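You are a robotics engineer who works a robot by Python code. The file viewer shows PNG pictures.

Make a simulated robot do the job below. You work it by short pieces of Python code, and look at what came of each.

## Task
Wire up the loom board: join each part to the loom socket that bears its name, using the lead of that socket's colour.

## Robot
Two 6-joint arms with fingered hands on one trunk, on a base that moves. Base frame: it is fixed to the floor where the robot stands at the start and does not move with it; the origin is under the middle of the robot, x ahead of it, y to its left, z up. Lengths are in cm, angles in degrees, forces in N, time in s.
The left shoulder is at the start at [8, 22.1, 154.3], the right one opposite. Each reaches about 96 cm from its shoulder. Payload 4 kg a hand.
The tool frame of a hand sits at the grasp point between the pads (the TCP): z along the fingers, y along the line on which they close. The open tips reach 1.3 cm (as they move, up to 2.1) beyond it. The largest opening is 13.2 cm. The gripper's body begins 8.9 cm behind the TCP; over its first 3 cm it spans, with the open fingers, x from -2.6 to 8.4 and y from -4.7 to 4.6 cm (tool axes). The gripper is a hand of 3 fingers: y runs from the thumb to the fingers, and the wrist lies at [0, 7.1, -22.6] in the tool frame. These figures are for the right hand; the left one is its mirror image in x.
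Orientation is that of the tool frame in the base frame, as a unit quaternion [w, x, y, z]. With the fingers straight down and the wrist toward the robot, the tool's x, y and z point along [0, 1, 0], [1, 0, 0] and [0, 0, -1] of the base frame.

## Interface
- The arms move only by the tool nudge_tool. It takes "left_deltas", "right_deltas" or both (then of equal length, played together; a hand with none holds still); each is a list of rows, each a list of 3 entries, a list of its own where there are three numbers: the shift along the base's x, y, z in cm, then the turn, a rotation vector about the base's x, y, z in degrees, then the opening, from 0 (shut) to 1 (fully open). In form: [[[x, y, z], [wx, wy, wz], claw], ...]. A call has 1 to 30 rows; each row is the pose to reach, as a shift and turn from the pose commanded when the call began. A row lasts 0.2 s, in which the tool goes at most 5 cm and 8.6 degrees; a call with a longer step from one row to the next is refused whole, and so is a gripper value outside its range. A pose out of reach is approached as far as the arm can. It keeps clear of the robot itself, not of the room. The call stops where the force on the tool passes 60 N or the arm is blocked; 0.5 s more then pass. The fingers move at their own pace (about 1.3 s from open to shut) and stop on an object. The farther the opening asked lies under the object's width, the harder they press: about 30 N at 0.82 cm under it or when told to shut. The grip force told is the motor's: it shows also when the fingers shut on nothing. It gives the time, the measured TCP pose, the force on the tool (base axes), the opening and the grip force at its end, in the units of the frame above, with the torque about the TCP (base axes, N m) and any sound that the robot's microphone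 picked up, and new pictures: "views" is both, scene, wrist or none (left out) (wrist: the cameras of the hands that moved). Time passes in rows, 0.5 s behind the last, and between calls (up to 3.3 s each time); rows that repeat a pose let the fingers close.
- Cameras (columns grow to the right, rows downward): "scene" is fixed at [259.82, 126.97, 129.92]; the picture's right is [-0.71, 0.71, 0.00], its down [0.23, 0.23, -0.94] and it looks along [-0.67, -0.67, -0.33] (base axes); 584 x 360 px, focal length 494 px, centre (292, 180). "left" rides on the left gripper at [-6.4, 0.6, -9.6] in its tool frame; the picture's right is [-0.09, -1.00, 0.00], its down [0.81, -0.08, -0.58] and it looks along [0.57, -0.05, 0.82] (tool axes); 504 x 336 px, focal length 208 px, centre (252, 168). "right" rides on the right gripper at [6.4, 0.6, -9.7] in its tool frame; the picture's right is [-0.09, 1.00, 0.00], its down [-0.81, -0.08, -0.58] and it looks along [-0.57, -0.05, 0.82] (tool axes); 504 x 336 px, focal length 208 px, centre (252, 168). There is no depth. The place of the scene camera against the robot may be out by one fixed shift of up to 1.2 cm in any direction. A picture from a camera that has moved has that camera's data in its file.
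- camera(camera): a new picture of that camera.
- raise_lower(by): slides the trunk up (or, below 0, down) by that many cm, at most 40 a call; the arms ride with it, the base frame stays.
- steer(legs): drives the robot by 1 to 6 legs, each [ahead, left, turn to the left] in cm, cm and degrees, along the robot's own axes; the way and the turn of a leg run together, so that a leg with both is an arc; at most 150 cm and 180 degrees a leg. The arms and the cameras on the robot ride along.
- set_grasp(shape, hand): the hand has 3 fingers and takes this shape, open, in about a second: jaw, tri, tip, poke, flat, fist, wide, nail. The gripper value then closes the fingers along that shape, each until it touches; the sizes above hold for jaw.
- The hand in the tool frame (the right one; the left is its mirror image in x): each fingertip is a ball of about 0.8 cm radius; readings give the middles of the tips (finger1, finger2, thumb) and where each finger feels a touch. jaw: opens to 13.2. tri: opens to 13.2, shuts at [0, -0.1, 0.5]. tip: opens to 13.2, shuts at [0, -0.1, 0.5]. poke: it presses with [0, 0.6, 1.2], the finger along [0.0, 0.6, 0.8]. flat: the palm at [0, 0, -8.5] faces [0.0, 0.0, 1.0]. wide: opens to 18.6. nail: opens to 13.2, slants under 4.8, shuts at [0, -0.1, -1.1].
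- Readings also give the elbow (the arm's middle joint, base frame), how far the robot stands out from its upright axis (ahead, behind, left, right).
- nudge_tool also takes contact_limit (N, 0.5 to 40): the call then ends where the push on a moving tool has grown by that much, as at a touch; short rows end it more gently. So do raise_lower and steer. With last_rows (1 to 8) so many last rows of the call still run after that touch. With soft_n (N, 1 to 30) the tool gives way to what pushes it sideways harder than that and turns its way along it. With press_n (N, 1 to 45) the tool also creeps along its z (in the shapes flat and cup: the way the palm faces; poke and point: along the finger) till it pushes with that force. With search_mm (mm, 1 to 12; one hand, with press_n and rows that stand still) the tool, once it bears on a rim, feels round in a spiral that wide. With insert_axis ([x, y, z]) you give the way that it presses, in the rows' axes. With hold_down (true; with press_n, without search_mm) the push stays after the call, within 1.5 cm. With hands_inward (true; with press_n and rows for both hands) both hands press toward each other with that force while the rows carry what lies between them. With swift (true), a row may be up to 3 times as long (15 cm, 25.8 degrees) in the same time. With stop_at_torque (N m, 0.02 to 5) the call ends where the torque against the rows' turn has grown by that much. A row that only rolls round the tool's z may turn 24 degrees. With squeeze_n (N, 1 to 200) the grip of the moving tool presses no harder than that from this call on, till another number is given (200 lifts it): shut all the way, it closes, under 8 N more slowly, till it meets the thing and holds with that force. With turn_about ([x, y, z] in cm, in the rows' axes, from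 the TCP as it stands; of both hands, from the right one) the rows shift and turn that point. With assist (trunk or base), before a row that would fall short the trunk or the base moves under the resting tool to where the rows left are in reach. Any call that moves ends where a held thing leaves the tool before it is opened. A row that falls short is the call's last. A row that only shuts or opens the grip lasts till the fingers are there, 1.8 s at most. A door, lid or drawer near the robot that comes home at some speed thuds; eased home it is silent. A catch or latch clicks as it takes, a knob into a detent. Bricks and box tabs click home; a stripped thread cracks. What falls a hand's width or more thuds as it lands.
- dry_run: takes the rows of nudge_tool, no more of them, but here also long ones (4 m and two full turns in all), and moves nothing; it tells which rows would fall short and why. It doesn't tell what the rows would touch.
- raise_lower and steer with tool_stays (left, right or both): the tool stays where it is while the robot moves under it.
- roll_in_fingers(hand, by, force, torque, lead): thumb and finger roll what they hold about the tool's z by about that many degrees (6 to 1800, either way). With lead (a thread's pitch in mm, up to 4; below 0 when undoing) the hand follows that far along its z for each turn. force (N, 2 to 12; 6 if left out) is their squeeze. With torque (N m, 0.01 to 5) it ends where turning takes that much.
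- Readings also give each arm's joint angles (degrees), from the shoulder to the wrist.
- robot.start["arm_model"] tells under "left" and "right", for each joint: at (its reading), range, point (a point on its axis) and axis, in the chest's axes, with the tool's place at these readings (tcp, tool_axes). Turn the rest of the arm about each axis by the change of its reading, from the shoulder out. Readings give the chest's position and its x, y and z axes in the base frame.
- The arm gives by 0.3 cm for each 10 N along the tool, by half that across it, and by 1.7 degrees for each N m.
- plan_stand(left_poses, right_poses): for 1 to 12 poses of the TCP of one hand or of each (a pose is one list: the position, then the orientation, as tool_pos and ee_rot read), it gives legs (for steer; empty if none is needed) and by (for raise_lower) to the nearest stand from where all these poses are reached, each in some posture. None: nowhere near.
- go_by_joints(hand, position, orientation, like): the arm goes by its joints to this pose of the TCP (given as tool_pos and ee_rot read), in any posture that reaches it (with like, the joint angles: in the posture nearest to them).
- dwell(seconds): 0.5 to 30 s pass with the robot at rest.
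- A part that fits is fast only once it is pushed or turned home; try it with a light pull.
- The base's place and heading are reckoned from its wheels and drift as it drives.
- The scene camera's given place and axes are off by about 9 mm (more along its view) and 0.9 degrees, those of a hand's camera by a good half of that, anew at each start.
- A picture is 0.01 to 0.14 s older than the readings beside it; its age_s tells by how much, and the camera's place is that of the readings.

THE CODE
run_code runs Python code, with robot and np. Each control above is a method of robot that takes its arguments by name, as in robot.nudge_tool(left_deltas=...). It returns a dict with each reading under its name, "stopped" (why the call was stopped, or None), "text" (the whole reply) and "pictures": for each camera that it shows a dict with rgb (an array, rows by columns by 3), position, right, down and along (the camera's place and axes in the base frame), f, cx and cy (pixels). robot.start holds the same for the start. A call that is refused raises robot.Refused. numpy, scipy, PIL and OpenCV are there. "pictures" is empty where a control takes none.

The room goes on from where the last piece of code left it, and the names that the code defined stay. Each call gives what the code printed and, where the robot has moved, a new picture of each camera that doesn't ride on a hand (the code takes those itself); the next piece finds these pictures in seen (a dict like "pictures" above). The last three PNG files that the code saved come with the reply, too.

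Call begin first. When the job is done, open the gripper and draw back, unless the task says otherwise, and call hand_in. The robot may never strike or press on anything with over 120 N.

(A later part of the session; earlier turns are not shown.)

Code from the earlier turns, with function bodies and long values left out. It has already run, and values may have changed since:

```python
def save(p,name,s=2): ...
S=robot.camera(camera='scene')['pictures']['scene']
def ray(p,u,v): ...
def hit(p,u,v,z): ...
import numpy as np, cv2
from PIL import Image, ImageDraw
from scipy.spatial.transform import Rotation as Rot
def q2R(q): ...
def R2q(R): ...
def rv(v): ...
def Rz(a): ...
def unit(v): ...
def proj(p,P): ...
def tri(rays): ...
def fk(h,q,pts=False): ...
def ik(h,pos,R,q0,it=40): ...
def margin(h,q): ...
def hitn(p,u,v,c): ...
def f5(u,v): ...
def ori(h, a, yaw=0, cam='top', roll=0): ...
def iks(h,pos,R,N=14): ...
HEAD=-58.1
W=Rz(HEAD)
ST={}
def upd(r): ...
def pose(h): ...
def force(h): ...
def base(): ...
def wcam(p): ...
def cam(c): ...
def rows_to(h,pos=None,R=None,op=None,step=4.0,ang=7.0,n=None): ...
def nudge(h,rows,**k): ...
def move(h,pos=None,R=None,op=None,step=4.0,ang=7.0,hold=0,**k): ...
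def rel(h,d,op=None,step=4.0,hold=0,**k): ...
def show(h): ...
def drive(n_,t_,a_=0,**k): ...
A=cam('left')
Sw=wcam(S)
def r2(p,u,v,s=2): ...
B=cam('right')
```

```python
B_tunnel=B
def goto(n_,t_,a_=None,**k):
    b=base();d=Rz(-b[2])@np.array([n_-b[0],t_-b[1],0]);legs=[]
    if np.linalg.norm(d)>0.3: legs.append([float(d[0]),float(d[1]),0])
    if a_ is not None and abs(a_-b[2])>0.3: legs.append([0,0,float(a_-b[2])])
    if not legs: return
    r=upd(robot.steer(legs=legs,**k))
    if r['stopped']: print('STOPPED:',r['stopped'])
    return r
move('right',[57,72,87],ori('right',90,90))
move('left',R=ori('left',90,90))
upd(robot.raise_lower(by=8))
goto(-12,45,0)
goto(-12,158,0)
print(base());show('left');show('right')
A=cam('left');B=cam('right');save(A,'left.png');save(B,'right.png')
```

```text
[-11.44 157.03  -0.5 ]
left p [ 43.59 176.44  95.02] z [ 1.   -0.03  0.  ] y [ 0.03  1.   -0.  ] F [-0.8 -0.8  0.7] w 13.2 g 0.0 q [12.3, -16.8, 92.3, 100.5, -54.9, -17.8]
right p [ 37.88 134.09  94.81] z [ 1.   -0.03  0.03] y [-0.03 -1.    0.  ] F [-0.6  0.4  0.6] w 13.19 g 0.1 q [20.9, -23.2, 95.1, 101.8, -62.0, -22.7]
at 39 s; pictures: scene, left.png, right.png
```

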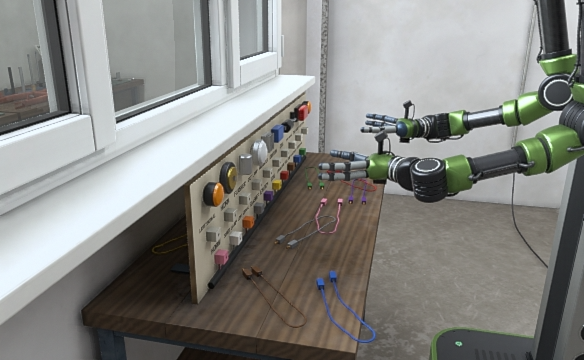

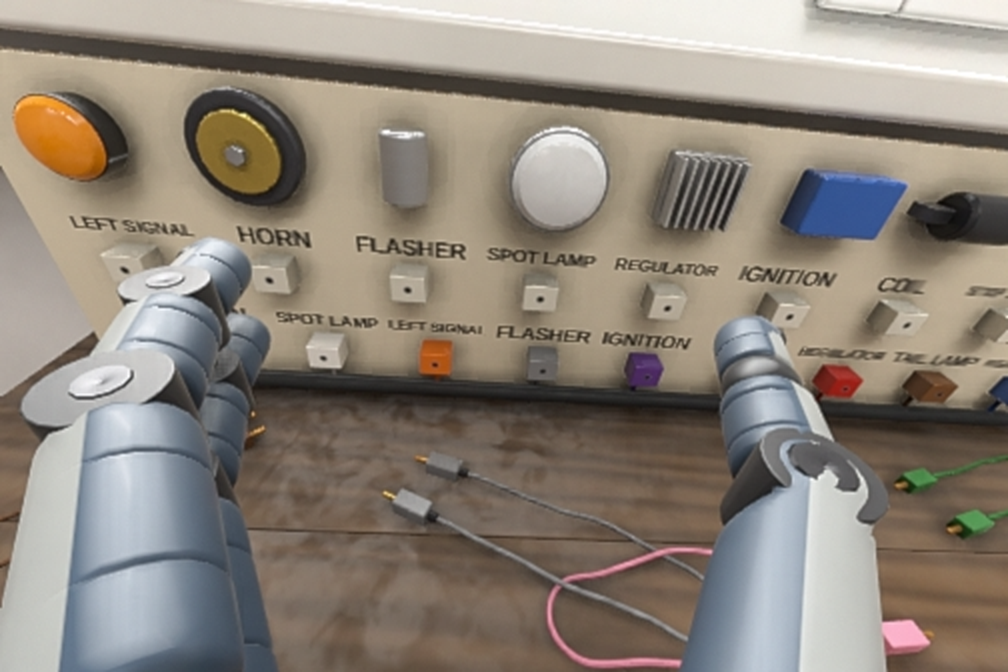

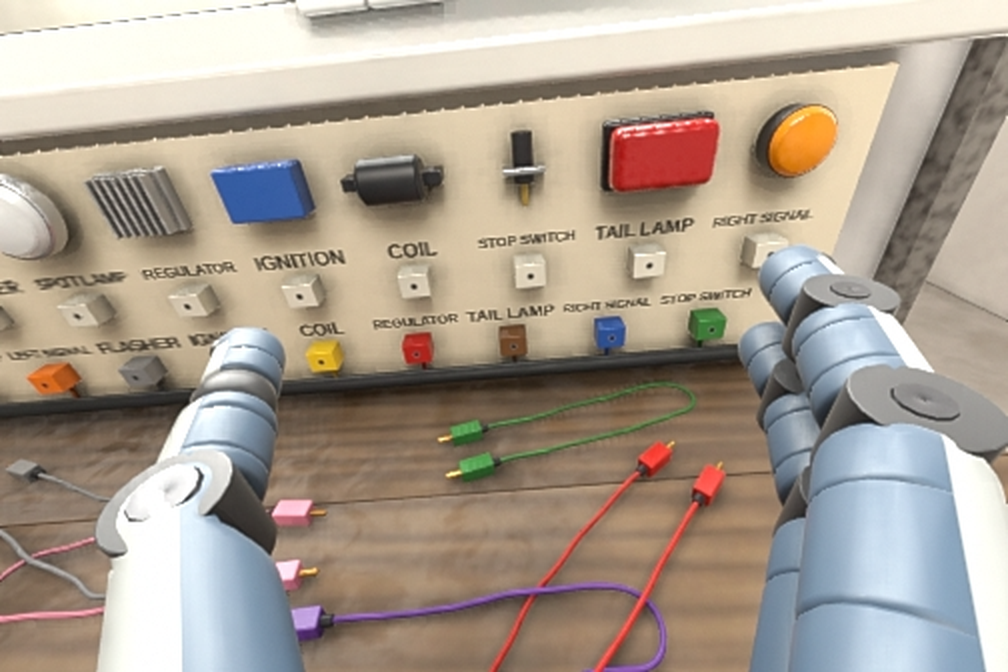

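```python
CAL={'left':[],'right':[]}
def snap(h):
    r=robot.camera(camera=h);p=wcam(r['pictures'][h])
    if h+'_tool_pos' in r: upd(r)
    p['tp'],p['tR']=pose(h);p['h']=h;p['base']=base();return p
print(robot.camera(camera='left').keys())
plan=[((46,0,92),80,0,0),((46,8,90),70,-25,0),((46,-8,90),70,20,0),((48,0,90),50,0,0),((46,4,94),75,0,35),((46,-4,94),60,0,-30),((40,6,86),85,-15,15),((49,-6,98),45,15,-15),((45,0,88),35,-20,0),((44,0,95),75,0,0)]
for h,tc,sg in [('right',136,1),('left',176,-1)]:
    for (d,a,yaw,roll) in plan:
        p=[d[0],tc+sg*d[1],d[2]];R=ori(h,a,yaw*sg,'top',roll*sg)
        rows=rows_to(h,p,R)
        txt=robot.dry_run(**{h+'_deltas':rows})['text']
        if 'fall short' in txt: print('skip',h,d,txt[:150]);continue
        move(h,p,R,hold=3)
        CAL[h].append(snap(h))
    show(h)
print({h:len(v) for h,v in CAL.items()})
def sheet(ps,name,cols=3,s=1):
    rows=int(np.ceil(len(ps)/cols));im=Image.new('RGB',(504*cols,336*rows))
    for i,p in enumerate(ps): im.paste(Image.fromarray(p['rgb']),(504*(i%cols),336*(i//cols)))
    im.resize((int(im.width*s),int(im.height*s)),Image.LANCZOS).save(name)
sheet(CAL['right'][:9],'a.png')
```

```text
dict_keys(['stopped', 'text', 'taken', 'pictures'])
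skip right (46, 8, 90) right hand would fall short: row 4 (row 4: the arm can't take that pose from this posture; short by 1.6 cm and 5.0 degrees; another posture of the arm
skip right (40, 6, 86) right hand would fall short: row 9 (row 9: joint 4 at its end (1 is at the shoulder); short by 0.5 cm and 2.0 degrees; another posture of the arm reac
right p [ 43.98 136.22  94.95] z [ 0.97  0.   -0.26] y [ 0. -1. -0.] F [-0.8 -0.1  0. ] w 13.19 g 0.0 q [12.3, -17.1, 102.5, 79.3, -53.8, 12.4]
skip left (46, 8, 90) left hand would fall short: row 3, 4 (row 3: the arm can't take that pose from this posture; short by 0.4 cm and 1.0 degrees; another posture of the a
skip left (40, 6, 86) left hand would fall short: row 9 (row 9: joint 4 at its end (1 is at the shoulder); short by 1.2 cm and 5.0 degrees; another posture of the arm reach
left p [ 43.91 176.07  95.07] z [ 0.96  0.01 -0.26] y [-0.01  1.   -0.  ] F [-0.2  0.  -0.1] w 13.2 g 0.0 q [9.3, -18.5, 103.9, 79.0, -49.5, 13.7]
{'left': 8, 'right': 8}
at 70 s; pictures: scene, a.png
```

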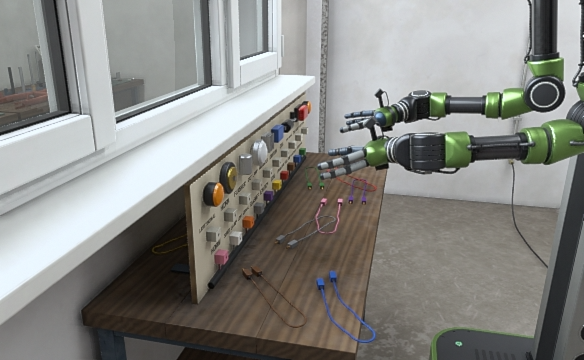

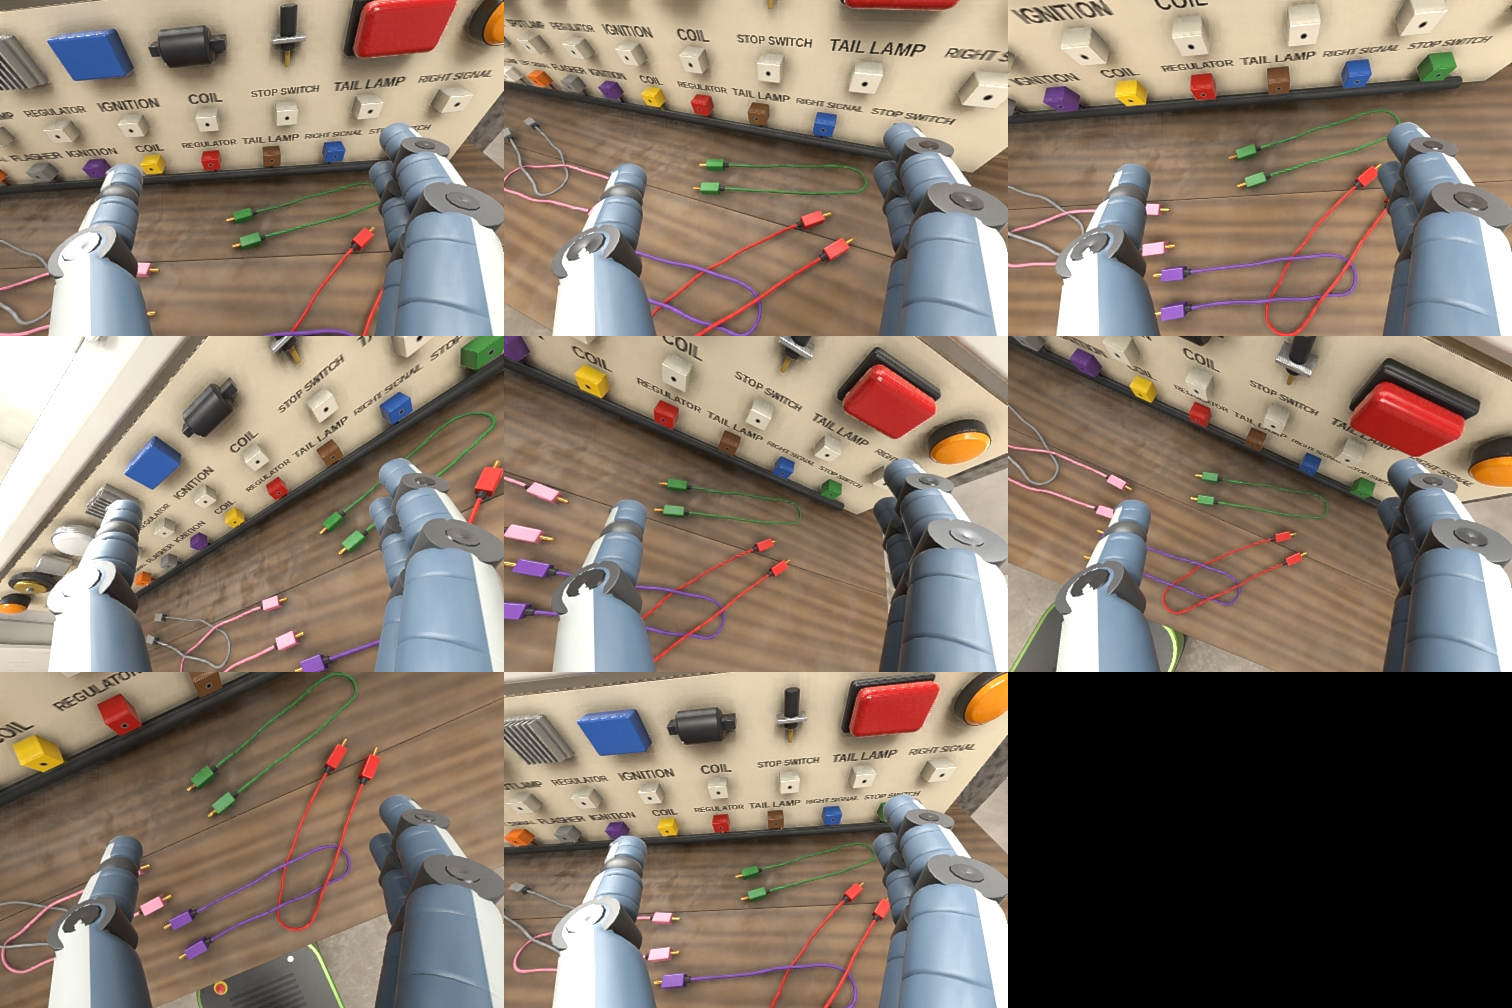

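```python
from scipy.optimize import least_squares
from scipy.sparse import lil_matrix
def fmask(h):
    m=np.full((336,504),255,np.uint8)
    if h=='right':
        polys=[[(100,158),(150,158),(152,336),(38,336),(40,240)],[(362,115),(430,115),(504,190),(504,336),(362,336)]]
    else:
        polys=[[(85,112),(140,112),(142,336),(0,336),(0,190),(55,130)],[(350,152),(402,152),(464,240),(464,336),(335,336)]]
    for P in polys: cv2.fillPoly(m,[np.array(P,np.int32)],0)
    return m
sift=cv2.SIFT_create(contrastThreshold=0.02,enable_precise_upscale=True)
def feats(p,h):
    g=cv2.cvtColor(p['rgb'],cv2.COLOR_RGB2GRAY);g=cv2.resize(g,None,fx=2,fy=2,interpolation=cv2.INTER_CUBIC)
    k,d=sift.detectAndCompute(g,cv2.resize(fmask(h),None,fx=2,fy=2))
    return (np.array([x.pt for x in k])+0.5)/2,d   # continuous coords (pixel centre = i+0.5)
def Cm(p): return np.array([p['right'],p['down'],p['along']]).T
def corr(p,x):
    C=Cm(p);U,_,Vt=np.linalg.svd(C);C=U@Vt
    q=dict(p);q['position']=p['position']+C@x[:3];C2=C@rv(x[3:6])
    q['right'],q['down'],q['along']=C2.T
    if len(x)>6:q['f']=p['f']*(1+x[6]/100)
    return q
def rays(p,uv):
    d=np.c_[(uv[:,0]-p['cx'])/p['f'],(uv[:,1]-p['cy'])/p['f'],np.ones(len(uv))]@Cm(p).T
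    return d/np.linalg.norm(d,axis=1)[:,None]
def pairres(p,q,a,b):
    d1,d2=rays(p,a),rays(q,b);t=q['position']-p['position']
    n1=np.cross(t,d1);n1/=np.linalg.norm(n1,axis=1)[:,None];n2=np.cross(t,d2);n2/=np.linalg.norm(n2,axis=1)[:,None]
    e1=(n1*d2).sum(1);e2=(n2*d1).sum(1)
    return 208*np.sign(e1)*np.abs(e1*e2)/np.sqrt(e1**2+e2**2+1e-12)
M={}
for h in CAL:
    F=[feats(p,h) for p in CAL[h]];M[h]=[]
    for i in range(len(F)):
        for j in range(i):
            ms=cv2.BFMatcher().knnMatch(F[i][1],F[j][1],k=2)
            ms=[m for m,n_ in ms if m.distance<0.72*n_.distance]
            if len(ms)<5: continue
            a=F[i][0][[m.queryIdx for m in ms]];b=F[j][0][[m.trainIdx for m in ms]]
            ok=np.abs(pairres(CAL[h][i],CAL[h][j],a,b))<6
            if ok.sum()>4:M[h].append((i,j,a[ok],b[ok]))
    print(h,len(M[h]),sum(len(m[2]) for m in M[h]))
    def res(x):
        ps=[corr(p,x) for p in CAL[h]]
        return np.concatenate([pairres(ps[i],ps[j],a,b) for i,j,a,b in M[h]])
    for nx in (6,7):
        s=least_squares(res,np.zeros(nx),loss='cauchy',f_scale=0.4)
        print(s.x.round(3),np.median(np.abs(res(np.zeros(nx)))),np.median(np.abs(res(s.x))),np.sqrt(np.diag(np.linalg.inv(s.jac.T@s.jac)))*0.4)
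        if nx==6: globals().setdefault('XC',{})[h]=s.x
for h in CAL:
    for p in CAL[h][:4]: print(h,(p['tR'].T@(p['position']-p['tp'])).round(2),(p['tR'].T@p['along']).round(3))
```

```text
left 28 3856
[ 0.04 -0.4   0.19  0.6   0.28  0.78] 0.9448414865797401 0.4053669732787223 [0.03 0.04 0.02 0.05 0.05 0.04]
[ 0.06 -0.38  0.23  0.61  0.26  0.75 -0.23] 0.9448414865797401 0.4038138041038687 [0.04 0.04 0.04 0.05 0.05 0.04 0.19]
right 28 3462
[ 0.   -0.73  0.42  0.36  0.07 -0.37] 0.884720386103469 0.2725230658885144 [0.02 0.03 0.02 0.05 0.03 0.03]
[ 0.05 -0.79  0.19  0.35  0.04 -0.44  1.11] 0.884720386103469 0.26061994458179427 [0.03 0.03 0.04 0.05 0.03 0.04 0.16]
left [-6.4   0.45 -9.8 ] [ 0.57 -0.05  0.82]
left [-6.49  0.48 -9.72] [ 0.57 -0.05  0.82]
left [-6.46  0.52 -9.53] [ 0.57 -0.06  0.82]
left [-6.08  0.5  -9.74] [ 0.57 -0.05  0.82]
right [ 6.38  0.35 -9.56] [-0.57 -0.05  0.82]
right [ 6.32  0.47 -9.59] [-0.57 -0.05  0.82]
right [ 6.53  0.58 -9.76] [-0.57 -0.06  0.82]
right [ 6.32  0.46 -9.56] [-0.57 -0.05  0.82]
at 70 s; pictures: none, as the robot has not moved
```

```python
for k in range(3):
    upd(robot.dwell(seconds=0.6));p=snap('right')
    print(p['tp'].round(2),p['position'].round(2),(p['tR'].T@(p['position']-p['tp'])).round(2),(p['tR'].T@p['along']).round(4),base(),ST['chest position'])
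for k in range(4):
    r=rel('right',[0,1 if k%2 else -1,0],hold=3,views='wrist');p0=wcam(r['pictures']['right']);tp,tR=pose('right')
    print('A',tp.round(2),(tR.T@(p0['position']-tp)).round(2),(tR.T@p0['along']).round(4))
    p=snap('right');print('B',(p['tR'].T@(p['position']-p['tp'])).round(2),(p['tR'].T@p['along']).round(4))
    upd(robot.dwell(seconds=0.6));p=snap('right')
    print('C',p['tp'].round(2),(p['tR'].T@(p['position']-p['tp'])).round(2),(p['tR'].T@p['along']).round(4))
```

```text
[ 44.03 136.29  94.99] [ 36.55 135.64 103.73] [ 6.5   0.6  -9.49] [-0.57 -0.05  0.82] [-11.44 157.03  -0.5 ] [127.48, 92.61, 144.25]
[ 44.03 136.29  94.99] [ 36.54 135.63 103.73] [ 6.5   0.61 -9.5 ] [-0.57 -0.05  0.82] [-11.44 157.03  -0.5 ] [127.48, 92.61, 144.25]
[ 44.03 136.29  94.99] [ 36.54 135.63 103.73] [ 6.5   0.61 -9.5 ] [-0.57 -0.05  0.82] [-11.44 157.03  -0.5 ] [127.48, 92.61, 144.25]
A [ 44.03 135.08  94.9 ] [ 6.59  0.37 -9.68] [-0.57 -0.05  0.82]
B [ 6.59  0.37 -9.68] [-0.57 -0.05  0.82]
C [ 44.04 135.09  94.88] [ 6.59  0.37 -9.69] [-0.57 -0.05  0.82]
A [ 44.04 136.1   95.04] [ 6.37  0.46 -9.58] [-0.57 -0.05  0.82]
B [ 6.37  0.46 -9.58] [-0.57 -0.05  0.82]
C [ 44.04 136.1   95.05] [ 6.37  0.46 -9.57] [-0.57 -0.05  0.82]
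A [ 44.06 135.03  95.1 ] [ 6.29  0.52 -9.45] [-0.57 -0.05  0.82]
B [ 6.29  0.52 -9.45] [-0.57 -0.05  0.82]
C [ 44.04 135.04  95.09] [ 6.3   0.53 -9.45] [-0.57 -0.05  0.82]
A [ 44.21 136.08  95.  ] [ 6.31  0.41 -9.6 ] [-0.57 -0.05  0.82]
B [ 6.31  0.41 -9.6 ] [-0.57 -0.05  0.82]
C [ 44.22 136.08  95.01] [ 6.3   0.42 -9.6 ] [-0.57 -0.05  0.82]
at 78 s; pictures: scene
```

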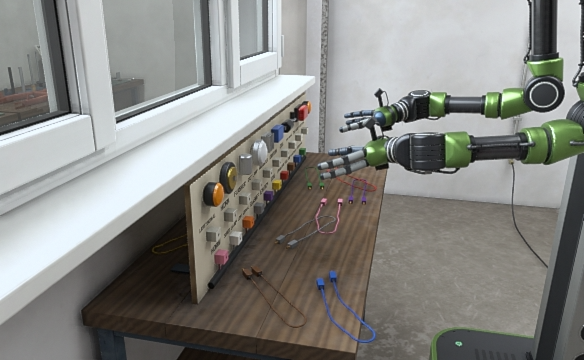

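```python
np.set_printoptions(precision=3)
MOUNT={}
for h in CAL:
    t_=np.mean([p['tR'].T@(p['position']-p['tp']) for p in CAL[h]],0)
    Rs=Rot.from_matrix([p['tR'].T@Cm(p) for p in CAL[h]]);Rm=Rs.mean()
    print(h,t_,np.degrees((Rs*Rm.inv()).as_rotvec()).std(0),np.std([p['tR'].T@(p['position']-p['tp']) for p in CAL[h]],0))
    MOUNT[h]=(t_,Rm.as_matrix())
def blend(p,w):
    t_,Rm=MOUNT[p['h']];q=dict(p)
    q['position']=(1-w)*p['position']+w*(p['tp']+p['tR']@t_)
    C=(1-w)*Cm(p)+w*p['tR']@Rm;U,_,Vt=np.linalg.svd(C);C=U@Vt
    q['right'],q['down'],q['along']=C.T;return q
for h in CAL:
    for w in [0,0.3,0.5,0.7,1]:
        P0=[blend(p,w) for p in CAL[h]]
        def res(x):
            ps=[corr(p,x) for p in P0]
            return np.concatenate([pairres(ps[i],ps[j],a,b) for i,j,a,b in M[h]])
        s=least_squares(res,np.zeros(6),loss='cauchy',f_scale=0.4)
        print(h,w,s.x.round(3),np.median(np.abs(res(s.x))).round(3))
```

```text
left [-6.333  0.517 -9.715] [0.137 0.055 0.102] [0.14  0.04  0.082]
right [ 6.42   0.509 -9.608] [0.098 0.049 0.077] [0.072 0.084 0.064]
left 0 [ 0.043 -0.398  0.191  0.597  0.277  0.776] 0.405
left 0.3 [ 0.086 -0.338  0.151  0.572  0.203  0.64 ] 0.356
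left 0.5 [ 0.075 -0.352  0.119  0.472  0.185  0.601] 0.356
left 0.7 [ 0.089 -0.37   0.07   0.344  0.146  0.551] 0.389
left 1 [ 0.051 -0.42  -0.005  0.092  0.204  0.556] 0.467
right 0 [ 0.003 -0.73   0.419  0.36   0.071 -0.366] 0.273
right 0.3 [-0.053 -0.626  0.397  0.447  0.152 -0.235] 0.247
right 0.5 [-0.094 -0.553  0.39   0.516  0.218 -0.153] 0.25
right 0.7 [-0.107 -0.523  0.388  0.523  0.265 -0.111] 0.264
right 1 [-0.119 -0.413  0.369  0.623  0.307 -0.014] 0.298
at 78 s; pictures: none, as the robot has not moved
```

```python
REF={}
for h in CAL:
    P0=[blend(p,0.45) for p in CAL[h]];N=len(P0)
    sg=np.array([.06,.06,.06,.08,.08,.08])
    def res(x):
        ps=[corr(p,x[:6]+x[6+6*i:12+6*i]) for i,p in enumerate(P0)]
        r=np.concatenate([pairres(ps[i],ps[j],a,b) for i,j,a,b in M[h]])/0.3
        r=np.sign(r)*np.sqrt(np.log1p(r*r))*0.5
        return np.r_[r,(x[6:].reshape(N,6)/sg).ravel(),x[:3]/0.4,x[3:6]/0.5]
    s=least_squares(res,np.r_[XC[h],np.zeros(6*N)])
    print(h,s.x[:6],np.sqrt(np.diag(np.linalg.inv(s.jac.T@s.jac)))[:6]);print(s.x[6:].reshape(N,6).std(0))
    XC[h]=s.x[:6];REF[h]=[corr(p,s.x[:6]+s.x[6+6*i:12+6*i]) for i,p in enumerate(P0)]
    print(np.median(np.abs(np.concatenate([pairres(REF[h][i],REF[h][j],a,b) for i,j,a,b in M[h]]))))
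def look(h):
    p=snap(h);return corr(blend(p,0.45),XC[h])
def crop(p,box,s,name=None,pts=None,grid=True):
    im=Image.fromarray(p['rgb']).crop(box).resize(((box[2]-box[0])*s,(box[3]-box[1])*s),Image.BICUBIC)
    d=ImageDraw.Draw(im)
    if grid:
        st=10 if s>=5 else 20
        for u in range((box[0]//st+1)*st,box[2],st): d.line([((u-box[0])*s,0),((u-box[0])*s,6)],fill=(0,255,255));d.text(((u-box[0])*s-8,7),str(u),fill=(0,255,255))
        for v in range((box[1]//st+1)*st,box[3],st): d.line([(0,(v-box[1])*s),(6,(v-box[1])*s)],fill=(0,255,255));d.text((8,(v-box[1])*s-5),str(v),fill=(0,255,255))
    if pts is not None:
        for u,v in np.array(pts).reshape(-1,2):
            x,y=(u-box[0])*s,(v-box[1])*s;d.line([(x-5,y),(x+5,y)],fill=(0,255,0));d.line([(x,y-5),(x,y+5)],fill=(0,255,0))
    if name: im.save(name)
    return im
# check: fingertip spheres
ims=[]
for h in ['left','right']:
    p=look(h);tips=np.array(ST[h+'_fingertips'])@p['tR'].T+p['tp']
    im=crop(p,(0,90,504,220),3,pts=proj(p,tips));d=ImageDraw.Draw(im)
    for T in tips:
        v=unit(T-p['position']);e1=unit(np.cross(v,[0,0,1]));e2=np.cross(v,e1)
        c=proj(p,[T+0.8*(np.cos(a)*e1+np.sin(a)*e2) for a in np.linspace(0,6.28,40)])
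        d.line([((u)*3,(v_-90)*3) for u,v_ in c],fill=(255,0,0))
    ims.append(im)
def stack(ims,name,horiz=False):
    if horiz:
        o=Image.new('RGB',(sum(i.width for i in ims),max(i.height for i in ims)));x=0
        for i in ims:o.paste(i,(x,0));x+=i.width
    else:
        o=Image.new('RGB',(max(i.width for i in ims),sum(i.height for i in ims)));x=0
        for i in ims:o.paste(i,(0,x));x+=i.height
    if name:o.save(name)
    return o
stack(ims,'a.png')
crop(REF['right'][7],(0,60,504,180),3,'b.png');crop(REF['left'][7],(0,60,504,180),3,'c.png')
```

```text
left [ 0.255 -0.327  0.047  0.454  0.034  0.316] [0.075 0.074 0.098 0.104 0.102 0.129]
[0.035 0.029 0.034 0.015 0.041 0.027]
0.0975018797764847
right [-0.213 -0.434  0.299  0.704  0.305 -0.018] [0.07  0.07  0.095 0.094 0.087 0.124]
[0.03  0.037 0.029 0.032 0.027 0.033]
0.10646756730292416
at 78 s; pictures: a.png, b.png, c.png
```

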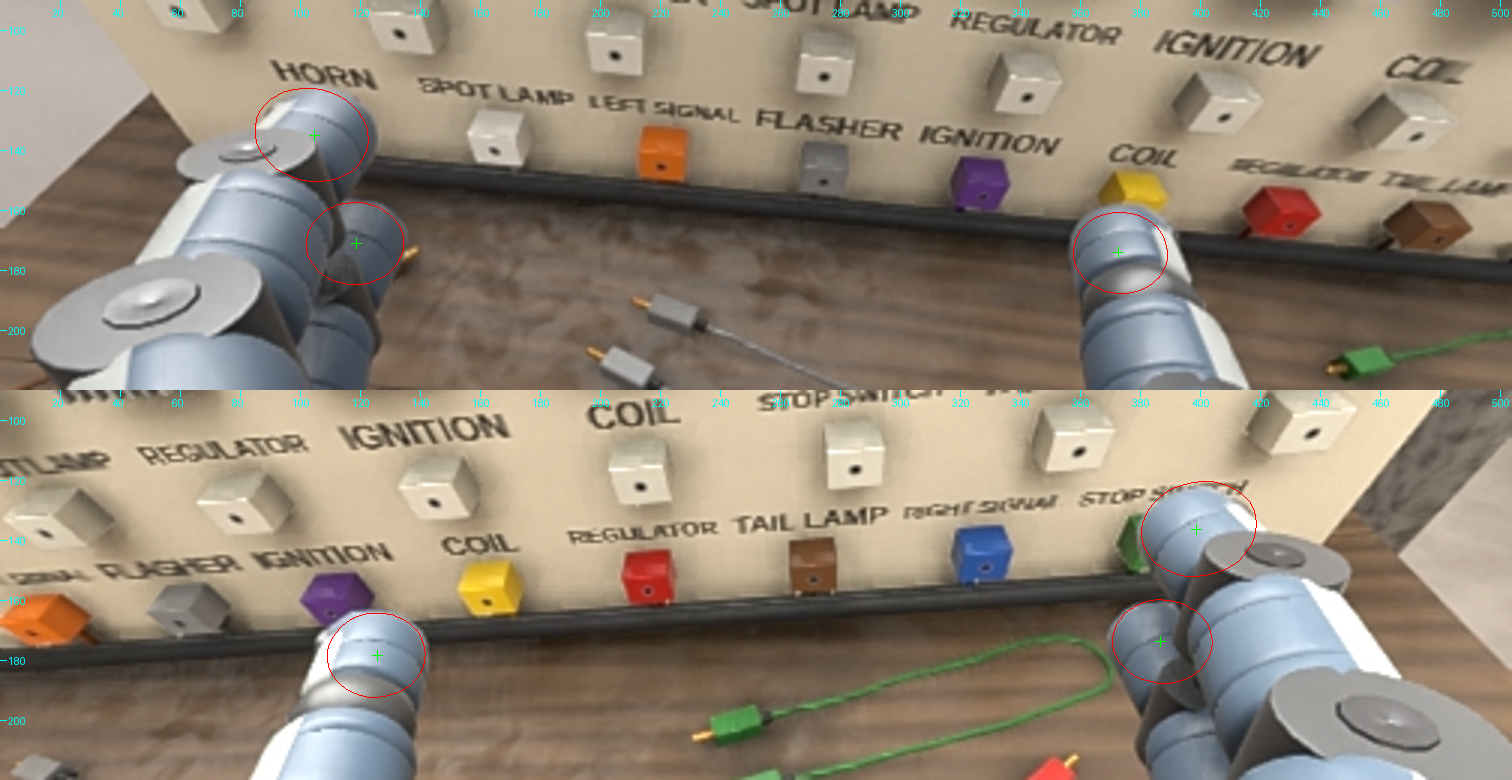

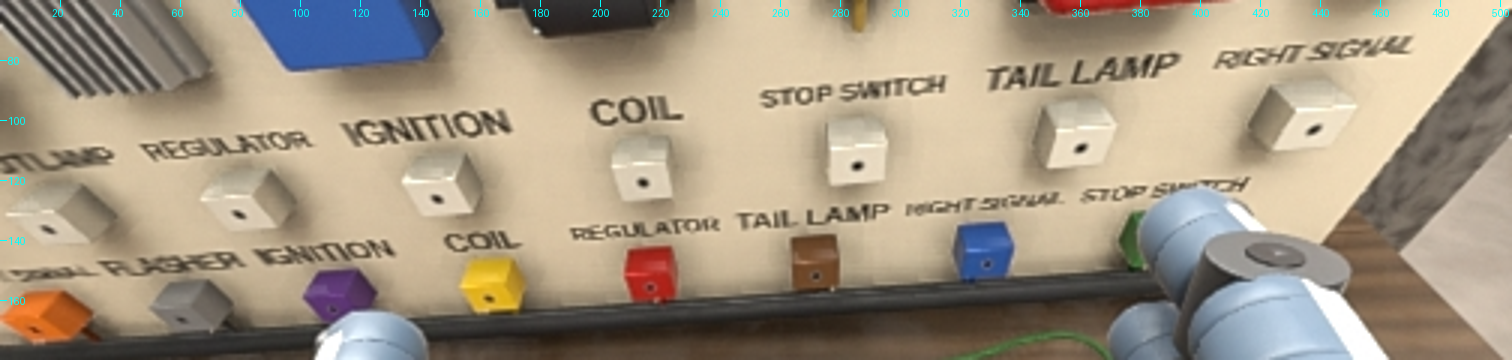

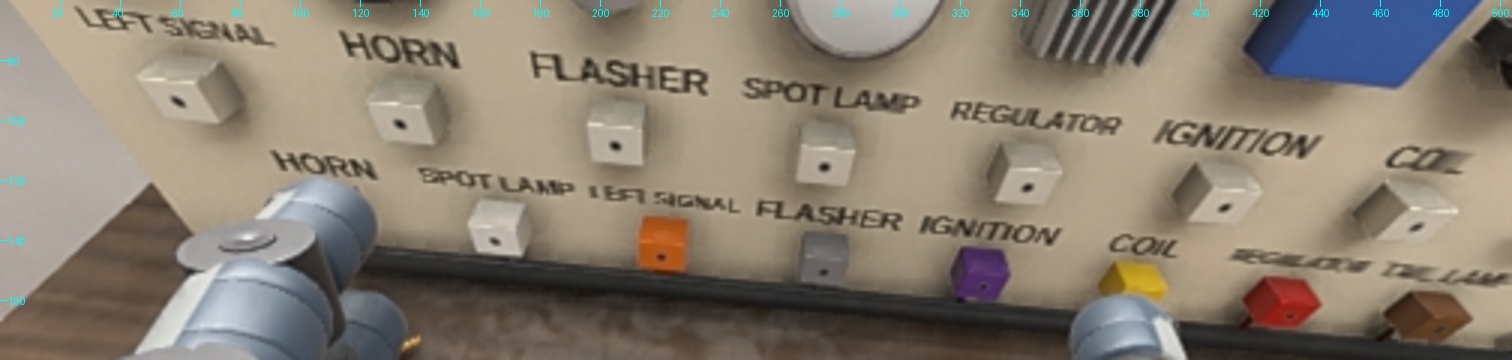

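```python
from scipy import ndimage as ndi
def darkspot(p,uv,rad=3,sig=1.1):
    g=p['rgb'].astype(float).max(2)+5
    u,v=int(uv[0]),int(uv[1]);m=rad+8
    if u<m or v<m or u>503-m or v>335-m: return None
    pa=np.log(g[v-m:v+m+1,u-m:u+m+1]);z=4
    big=ndi.zoom(pa,z,order=3,grid_mode=True,mode='nearest')
    dog=ndi.gaussian_filter(big,sig*z)-ndi.gaussian_filter(big,2*sig*z)
    yy,xx=np.mgrid[:big.shape[0],:big.shape[1]];U=(xx+.5)/z+u-m;V=(yy+.5)/z+v-m
    dog2=np.where((U-uv[0])**2+(V-uv[1])**2<rad**2,dog,1)
    i=np.unravel_index(dog2.argmin(),dog.shape)
    if np.hypot(U[i]-uv[0],V[i]-uv[1])>rad-0.4: return None
    return np.array([U[i],V[i]]),-dog[i]
def hitX(p,u,v,c):
    o,d=ray(p,u,v);return o+d*(c-o[0])/d[0]
seeds={'right':{'U4':(239,215),'U5':(437,199),'U6':(643,182),'U7':(857,165),'U8':(1080,147),'U9':(1314,130),'L5':(489,298),'L6':(649,287),'L7':(816,275),'L8':(987,264),'L4':(333,307)},
'left':{'U0':(178,101),'U1':(400,123),'U2':(615,146),'U3':(824,166),'U4':(1028,187),'U5':(1224,208),'L1':(494,241),'L2':(661,257),'L3':(824,272),'L4':(983,286),'L6':(1291,316)}}
H0={}
for h in seeds:
    p7=REF[h][7]
    for k,(x,y) in seeds[h].items():
        u,v=x/3,60+y/3;best=None
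        for c in np.arange(58,66,0.25):
            P=hitX(p7,u,v,c);ob=[]
            for p in REF[h]:
                uv=proj(p,P)
                if not(0<uv[0]<503 and 0<uv[1]<335) or fmask(h)[int(uv[1]),int(uv[0])]==0: continue
                s=darkspot(p,uv,1.5)
                if s is not None and s[1]>0.08: ob.append((p,s[0],s[1]))
            sc=sum(o[2] for o in ob)
            if len(ob)>=2 and(best is None or sc>best[0]):best=(sc,ob)
        if best:
            P,e=tri([ray(p,*uv) for p,uv,_ in best[1]]);print(h,k,P.round(2),e);H0[h,k]=P
# point cloud heights
for h in REF:
    pts=[]
    for i,j,a,b in M[h]:
        p,q=REF[h][i],REF[h][j]
        if np.linalg.norm(p['position']-q['position'])<6: continue
        ok=np.abs(pairres(p,q,a,b))<0.3
        for x,y in zip(a[ok],b[ok]): pts.append(tri([ray(p,*x),ray(q,*y)])[0])
    pts=np.array(pts);tb=pts[(pts[:,2]<76)&(pts[:,2]>70)&(pts[:,0]<60)];bd=pts[(pts[:,0]>62)&(pts[:,2]>78)&(pts[:,2]<92)]
    print(h,'table',np.percentile(tb[:,2],[10,25,50,75]),'board',np.percentile(bd[:,0],[25,50,75]),np.median(bd[:,1]))
```

```text
Traceback (most recent call last):
  File "code16", line 29, in <module>
    s=darkspot(p,uv,1.5)
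  File "code16", line 7, in darkspot
    pa=np.log(g[v-m:v+m+1,u-m:u+m+1]);z=4
              ~^^^^^^^^^^^^^^^^^^^^^
TypeError: slice indices must be integers or None or have an __index__ method
at 78 s; pictures: none, as the robot has not moved
```

```python
def darkspot(p,uv,rad=3,sig=1.1):
    if '_g' not in p: p['_g']=np.log(p['rgb'].astype(float).max(2)+5)
    u,v=int(uv[0]),int(uv[1]);m=int(rad+5*sig+2)
    if u<m or v<m or u>503-m or v>335-m: return None
    pa=p['_g'][v-m:v+m+1,u-m:u+m+1];z=4
    big=cv2.resize(pa,None,fx=z,fy=z,interpolation=cv2.INTER_CUBIC)
    dog=cv2.GaussianBlur(big,(0,0),sig*z)-cv2.GaussianBlur(big,(0,0),2*sig*z)
    yy,xx=np.mgrid[:big.shape[0],:big.shape[1]];U=(xx+.5)/z+u-m;V=(yy+.5)/z+v-m
    dog2=np.where((U-uv[0])**2+(V-uv[1])**2<rad**2,dog,1)
    i=np.unravel_index(dog2.argmin(),dog.shape)
    if np.hypot(U[i]-uv[0],V[i]-uv[1])>rad-0.4: return None
    return np.array([U[i],V[i]]),-dog[i]
for h in seeds:
    p7=REF[h][7]
    for k,(x,y) in seeds[h].items():
        u,v=x/3,60+y/3;best=None
        for c in np.arange(58,66,0.25):
            P=hitX(p7,u,v,c);ob=[]
            for p in REF[h]:
                uv=proj(p,P)
                if not(0<uv[0]<503 and 0<uv[1]<335) or fmask(h)[int(uv[1]),int(uv[0])]==0: continue
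                s=darkspot(p,uv,1.5)
                if s is not None and s[1]>0.08: ob.append((p,s[0],s[1]))
            sc=sum(o[2] for o in ob)
            if len(ob)>=2 and(best is None or sc>best[0]):best=(sc,ob)
        if best:
            P,e=tri([ray(p,*uv) for p,uv,_ in best[1]]);print(h,k,P.round(2),e);H0[h,k]=P
for h in REF:
    pts=[]
    for i,j,a,b in M[h]:
        p,q=REF[h][i],REF[h][j]
        if np.linalg.norm(p['position']-q['position'])<6: continue
        ok=np.abs(pairres(p,q,a,b))<0.3
        for x,y in zip(a[ok],b[ok]): pts.append(tri([ray(p,*x),ray(q,*y)])[0])
    pts=np.array(pts);tb=pts[(pts[:,2]<76)&(pts[:,2]>70)&(pts[:,0]<60)];bd=pts[(pts[:,0]>62)&(pts[:,2]>78)&(pts[:,2]<92)]
    print(h,'table',np.percentile(tb[:,2],[10,25,50,75]),'board',np.percentile(bd[:,0],[25,50,75]),np.median(bd[:,1]))
```

```text
right U4 [ 61.47 162.17  86.24] [0.02, 0.01, 0.01, 0.01]
right U5 [ 61.31 152.1   86.25] [0.0, 0.02, 0.01, 0.03, 0.02, 0.01]
right U6 [ 61.18 142.09  86.24] [0.01, 0.02, 0.03, 0.02, 0.02, 0.02, 0.02]
right U7 [ 61.04 132.07  86.23] [0.01, 0.0, 0.01, 0.01, 0.03, 0.01, 0.01]
right U8 [ 60.89 122.05  86.25] [0.01, 0.01, 0.02, 0.01, 0.01]
right U9 [ 60.76 112.03  86.22] [0.01, 0.01, 0.01]
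right L5 [ 61.32 152.49  79.27] [0.02, 0.01, 0.01, 0.01, 0.0, 0.03, 0.02]
right L6 [ 61.25 143.3   79.22] [0.0, 0.02, 0.02, 0.02, 0.01, 0.03]
right L7 [ 61.09 134.08  79.24] [0.02, 0.02, 0.01, 0.01, 0.03, 0.02, 0.02]
right L8 [ 60.99 124.85  79.21] [0.01, 0.02, 0.03, 0.01, 0.04, 0.02]
left U0 [ 62.23 202.    86.17] [0.0, 0.0]
left U1 [ 62.01 191.95  86.19] [0.0, 0.02, 0.01, 0.01, 0.02]
left U2 [ 61.83 181.94  86.21] [0.01, 0.01, 0.03, 0.01, 0.01, 0.01, 0.02]
left U3 [ 61.69 171.96  86.17] [0.02, 0.0, 0.01, 0.01, 0.01, 0.02, 0.0]
left U4 [ 61.53 161.97  86.17] [0.02, 0.03, 0.01, 0.01, 0.02, 0.0]
left U5 [ 61.35 152.01  86.17] [0.01, 0.01, 0.02, 0.01]
left L1 [ 62.   189.18  79.18] [0.01, 0.02, 0.03, 0.0, 0.01, 0.02, 0.01]
left L2 [ 61.83 179.97  79.18] [0.01, 0.0, 0.02, 0.01, 0.02, 0.02]
left L3 [ 61.72 170.76  79.15] [0.02, 0.02, 0.02, 0.01, 0.01, 0.03, 0.02, 0.02]
left L4 [ 61.5  161.6   79.22] [0.01, 0.01, 0.02, 0.02, 0.01, 0.01, 0.01]
left table [73.842 73.955 74.035 74.451] board [63.807 64.004 64.16 ] 178.5848857276995
right table [73.718 73.917 74.106 74.548] board [63.188 63.322 63.463] 134.8591622738147
at 78 s; pictures: none, as the robot has not moved
```

```python
lib=r'''
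HOLE={}
for i in range(10):
    HOLE['U%d'%i]=np.array([0,45-10.0*i,86.2]);HOLE['L%d'%i]=np.array([0,(4.5-i)*9.2,79.2])
ZT=73.97
def pose(h): return W.T@(np.array(ST[h+'_tool_pos'])-O),W.T@q2R(ST[h+'_ee_rot'])
def base():
    x,y,a=ST['robot x, y, heading'];p=W.T@(np.array([x,y,0])-O);return np.array([p[0],p[1],a-HEAD])
def wcam(p):
    q=dict(p);q['position']=W.T@(np.array(p['position'])-O)
    for k in['right','down','along']: q[k]=W.T@np.array(p[k])
    return q
def reframe(dx,dy,da):
    # the board frame lies at (dx,dy,da) in the present frame
    global O,W,HEAD
    O=O+W@np.array([dx,dy,0]);HEAD+=da;W=Rz(HEAD)
'''
open('lib3.py','w').write(lib); exec(lib)
O=np.zeros(3)
def res(x): return np.concatenate([(Rz(x[2])@HOLE[k]+[x[0],x[1],0]-P) for (h,k),P in H0.items()])
s=least_squares(res,[61,157,0]);print(s.x,np.abs(res(s.x)).max())
reframe(*s.x);print(base());show('left');show('right')
ims=[];sc=[]
for shp in ['tip','nail','tri']:
    upd(robot.set_grasp(shape=shp,hand='left'))
    for op in [1,0.4,0.25,0.1]:
        rel('left',[0,0,0],op=op,hold=1)
        print(shp,op,ST['left_width'],ST['left_fingertips'])
        if op==0.25:
            ims.append(look('left'));sc.append(crop(cam('scene'),(320,90,440,190),4,grid=False))
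sheet(ims,'a.png');stack(sc,'b.png',True)
```

```text
[ 61.45  157.028  -0.927] 0.1410029416812506
[-72.877  -1.178   0.427]
left p [-17.84  18.74  95.07] z [ 0.96  0.02 -0.26] y [-0.02  1.   -0.  ] F [-1.7 -0.4  0.2] w 13.2 g 0.0 q [9.2, -18.5, 103.9, 79.0, -49.5, 13.7]
right p [-16.89 -21.23  95.01] z [ 0.97  0.02 -0.26] y [ 0.02 -1.   -0.  ] F [-0.4 -0.6 -0.9] w 13.19 g 0.0 q [12.5, -16.8, 102.4, 79.1, -54.0, 12.7]
tip 1 13.2 [[-1.18, 7.43, 0.45], [1.15, 7.35, 0.49], [0.02, -7.49, 0.37]]
tip 0.4 5.29 [[-1.19, 3.42, 0.48], [1.18, 3.36, 0.53], [0.05, -3.5, 0.41]]
tip 0.25 3.01 [[-1.2, 2.24, 0.46], [1.2, 2.13, 0.43], [0.07, -2.08, 0.4]]
tip 0.1 1.3 [[-1.19, 1.4, 0.53], [1.21, 1.41, 0.45], [-0.02, -1.45, 0.44]]
nail 1 13.19 [[-1.24, 7.43, 0.52], [1.15, 7.43, 0.51], [0.01, -7.39, 0.33]]
nail 0.4 5.33 [[-1.19, 3.38, -0.73], [1.17, 3.36, -0.68], [-0.04, -3.46, -0.77]]
nail 0.25 3.23 [[-1.17, 2.47, -1.12], [1.19, 2.38, -1.12], [0.06, -2.44, -1.27]]
nail 0.1 1.23 [[-1.19, 1.46, -1.09], [1.17, 1.37, -1.16], [0.03, -1.45, -1.19]]
tri 1 13.19 [[-1.22, 7.39, 0.49], [1.22, 7.4, 0.61], [-0.05, -7.55, 0.37]]
tri 0.4 5.25 [[-1.2, 3.56, 0.58], [1.23, 3.4, 0.5], [0.05, -3.5, 0.44]]
tri 0.25 3.41 [[-1.16, 2.4, 0.54], [1.2, 2.37, 0.48], [0.03, -2.51, 0.4]]
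tri 0.1 1.27 [[-1.16, 1.08, 0.32], [1.2, 1.01, 0.32], [0.05, -1.01, 0.21]]
at 97 s; pictures: scene, a.png, b.png
```

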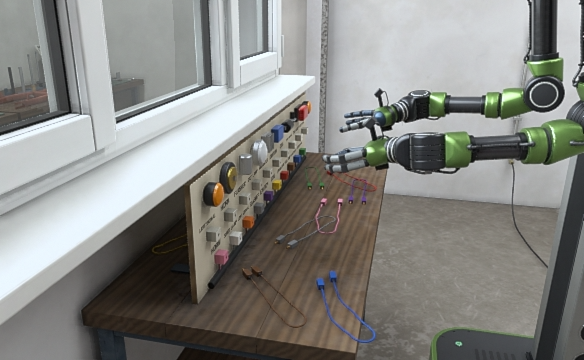

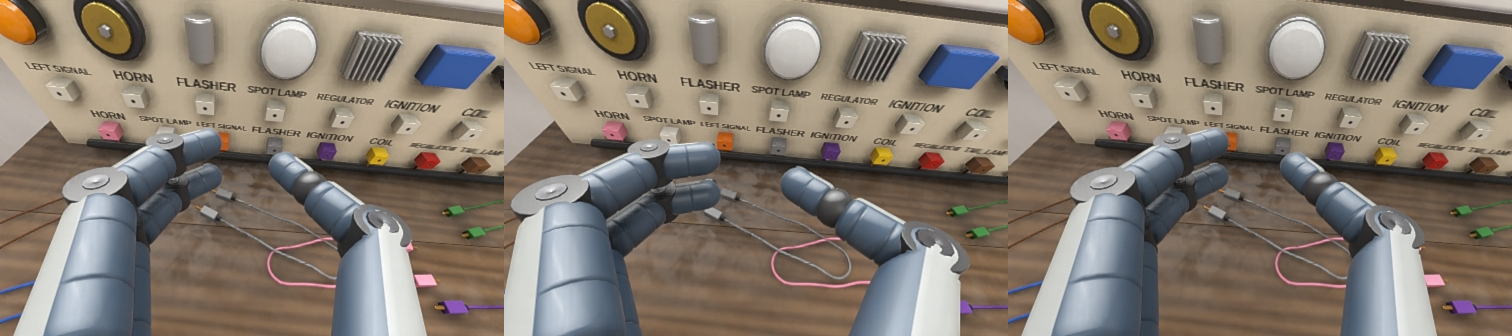

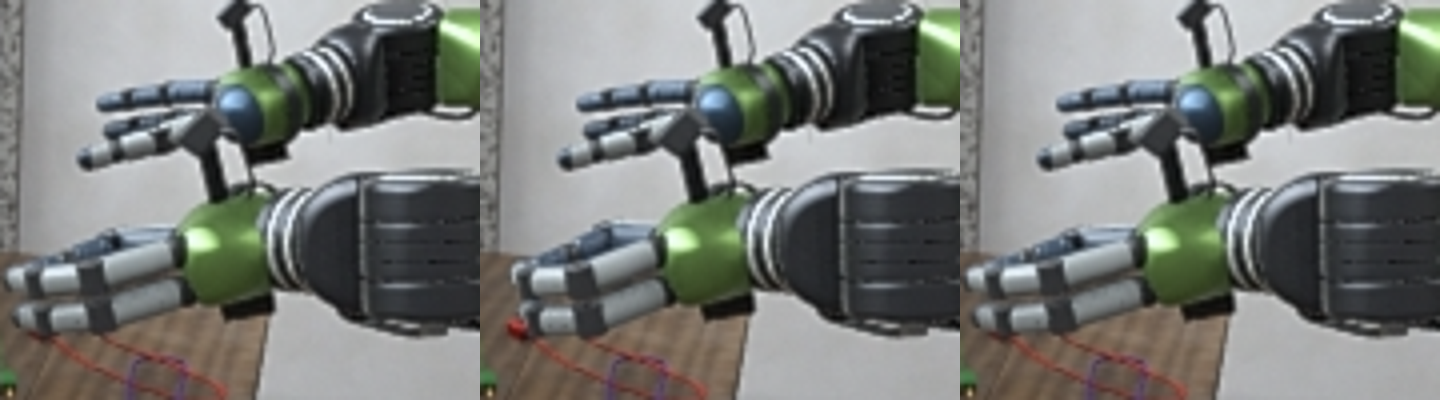

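```python
rel('left',[0,0,0],op=1);upd(robot.set_grasp(shape='jaw',hand='left'))
move('right',[-12,-20,79],ori('right',50),hold=2);G1=look('right')
move('right',[-15,-27,79],ori('right',50,15),hold=2);G2=look('right')
show('right')
save(G1,'a.png');save(G2,'b.png')
```

```text
right p [-14.81 -27.    78.82] z [ 0.74  0.21 -0.64] y [ 0.26 -0.96 -0.  ] F [-0.6 -0.7 -0.3] w 13.19 g 0.1 q [24.1, 4.3, 68.3, 62.7, -78.6, 14.5]
at 102 s; pictures: scene, a.png, b.png
```

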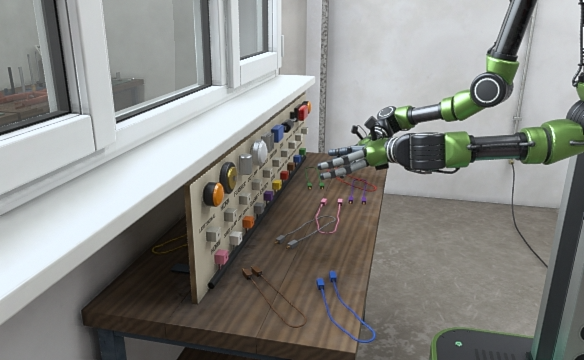

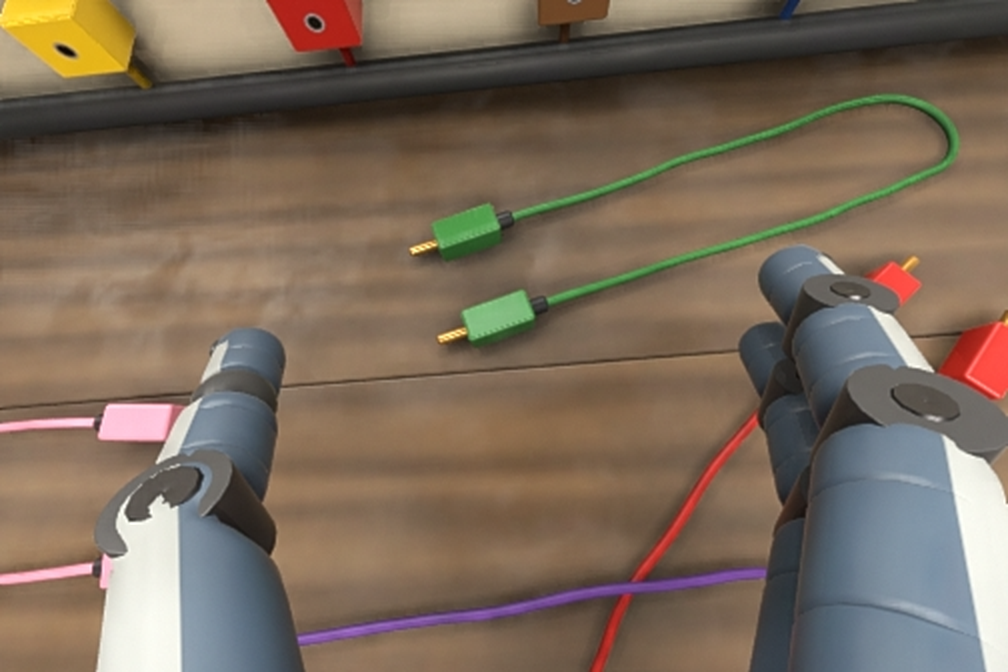

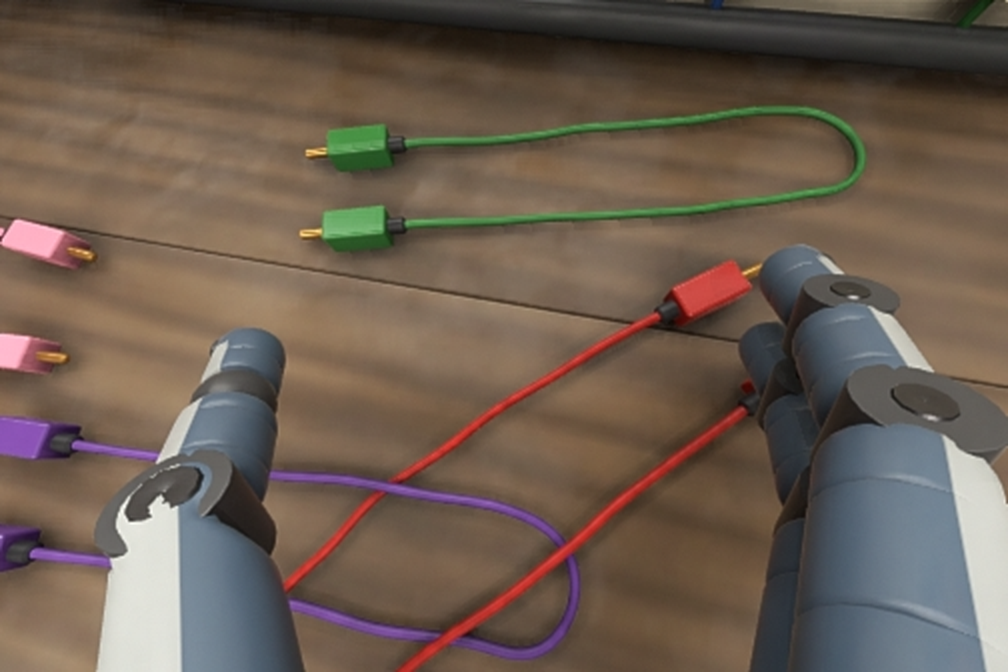

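```python
stack([crop(G1,(195,90,295,180),8),crop(G2,(135,50,235,140),8)],'a.png',True)
```

```text
at 102 s; pictures: a.png
```

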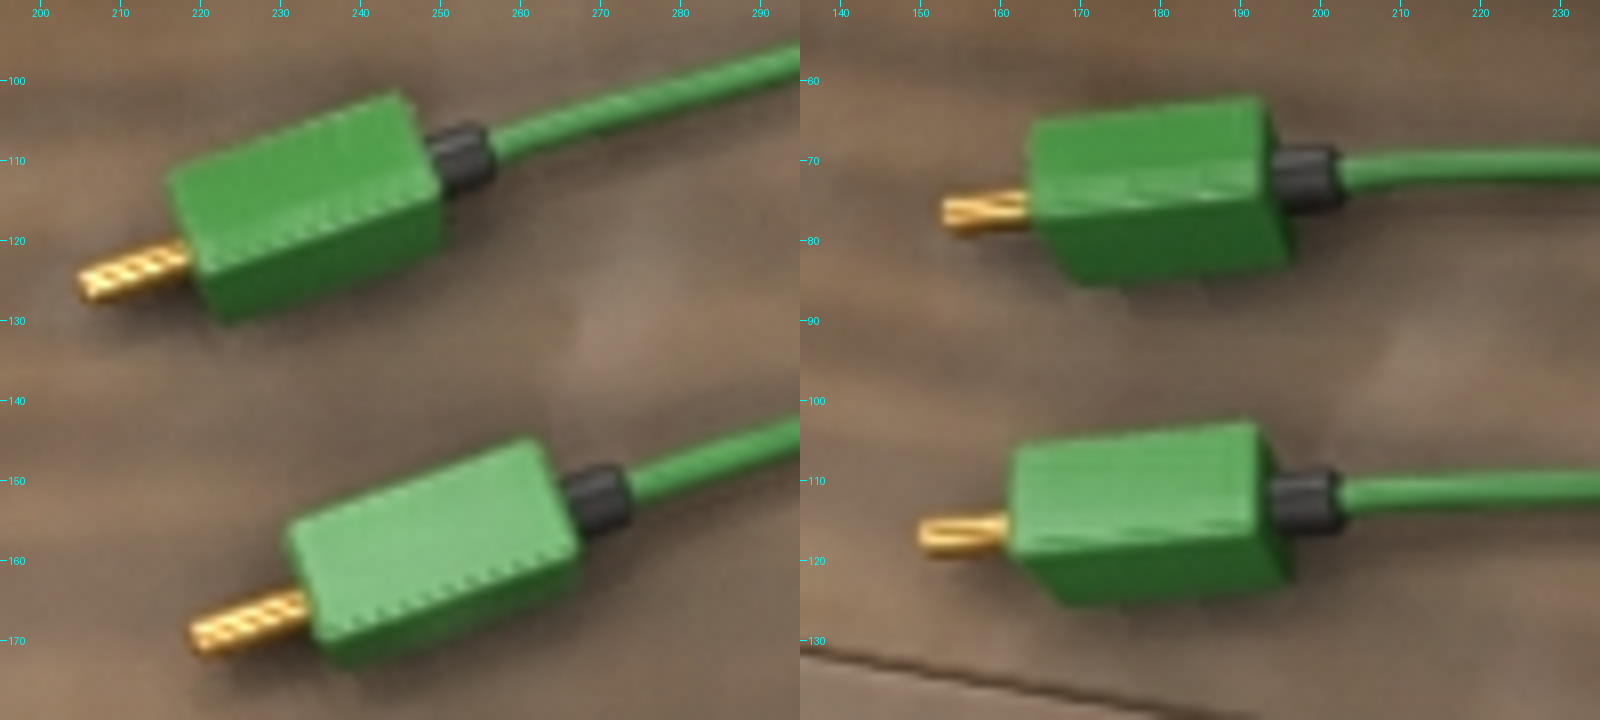

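```python
def a1(x,y): return ray(G1,195+x/8,90+y/8)
def a2(x,y): return ray(G2,135+(x-800)/8,50+y/8)
PP={}
for nm,a,b in [('tip',(195,640),(922,537)),('topFL',(283,523),(1013,445)),('topRL',(537,435),(1257,421)),('topFN',(318,643),(1008,557)),('topRN',(582,548),(1258,535)),('botFN',(343,671),(1063,607)),('botRN',(580,585),(1298,588)),('boot',(630,490),(1342,498)),
  ('tip2',(84,287),(945,215)),('boot2',(495,153),(1341,177))]:
    P,e=tri([a1(*a),a2(*b)]);PP[nm]=P;print(nm,P.round(2),e)
for a,b in [('topFL','topRL'),('topFN','topRN'),('topFL','topFN'),('topRL','topRN'),('tip','boot'),('tip2','boot2')]: print(a,b,np.linalg.norm(PP[a]-PP[b]))
c=[(405,144),(500,139),(580,128),(680,121),(770,110),(820,115),(850,133),(861,160),(845,185),(790,197),(680,211),(500,220),(405,224)]
c=np.array([hit(G2,u/2,v/2,74.3) for u,v in c]);print(np.linalg.norm(np.diff(c,axis=0),axis=1).sum())
```

```text
tip [-10.78 -17.08  74.9 ] [0.03, 0.03]
topFL [ -9.85 -18.04  75.39] [0.02, 0.02]
topRL [ -9.19 -20.47  75.41] [0.02, 0.02]
topFN [-11.   -18.29  75.24] [0.03, 0.03]
topRN [-10.34 -20.79  75.3 ] [0.05, 0.05]
botFN [-11.02 -18.4   74.24] [0.02, 0.02]
botRN [-10.31 -20.79  74.12] [0.03, 0.03]
boot [ -9.62 -21.32  74.89] [0.02, 0.02]
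tip2 [ -7.01 -16.05  74.96] [0.03, 0.03]
boot2 [ -5.9  -20.29  74.96] [0.02, 0.02]
topFL topRL 2.5198768517482875
topFN topRN 2.5809224413385228
topFL topFN 1.1860440871776017
topRL topRN 1.1921916700011659
tip boot 4.400184111181023
tip2 boot2 4.391969247185794
40.21831674153355
at 102 s; pictures: none, as the robot has not moved
```

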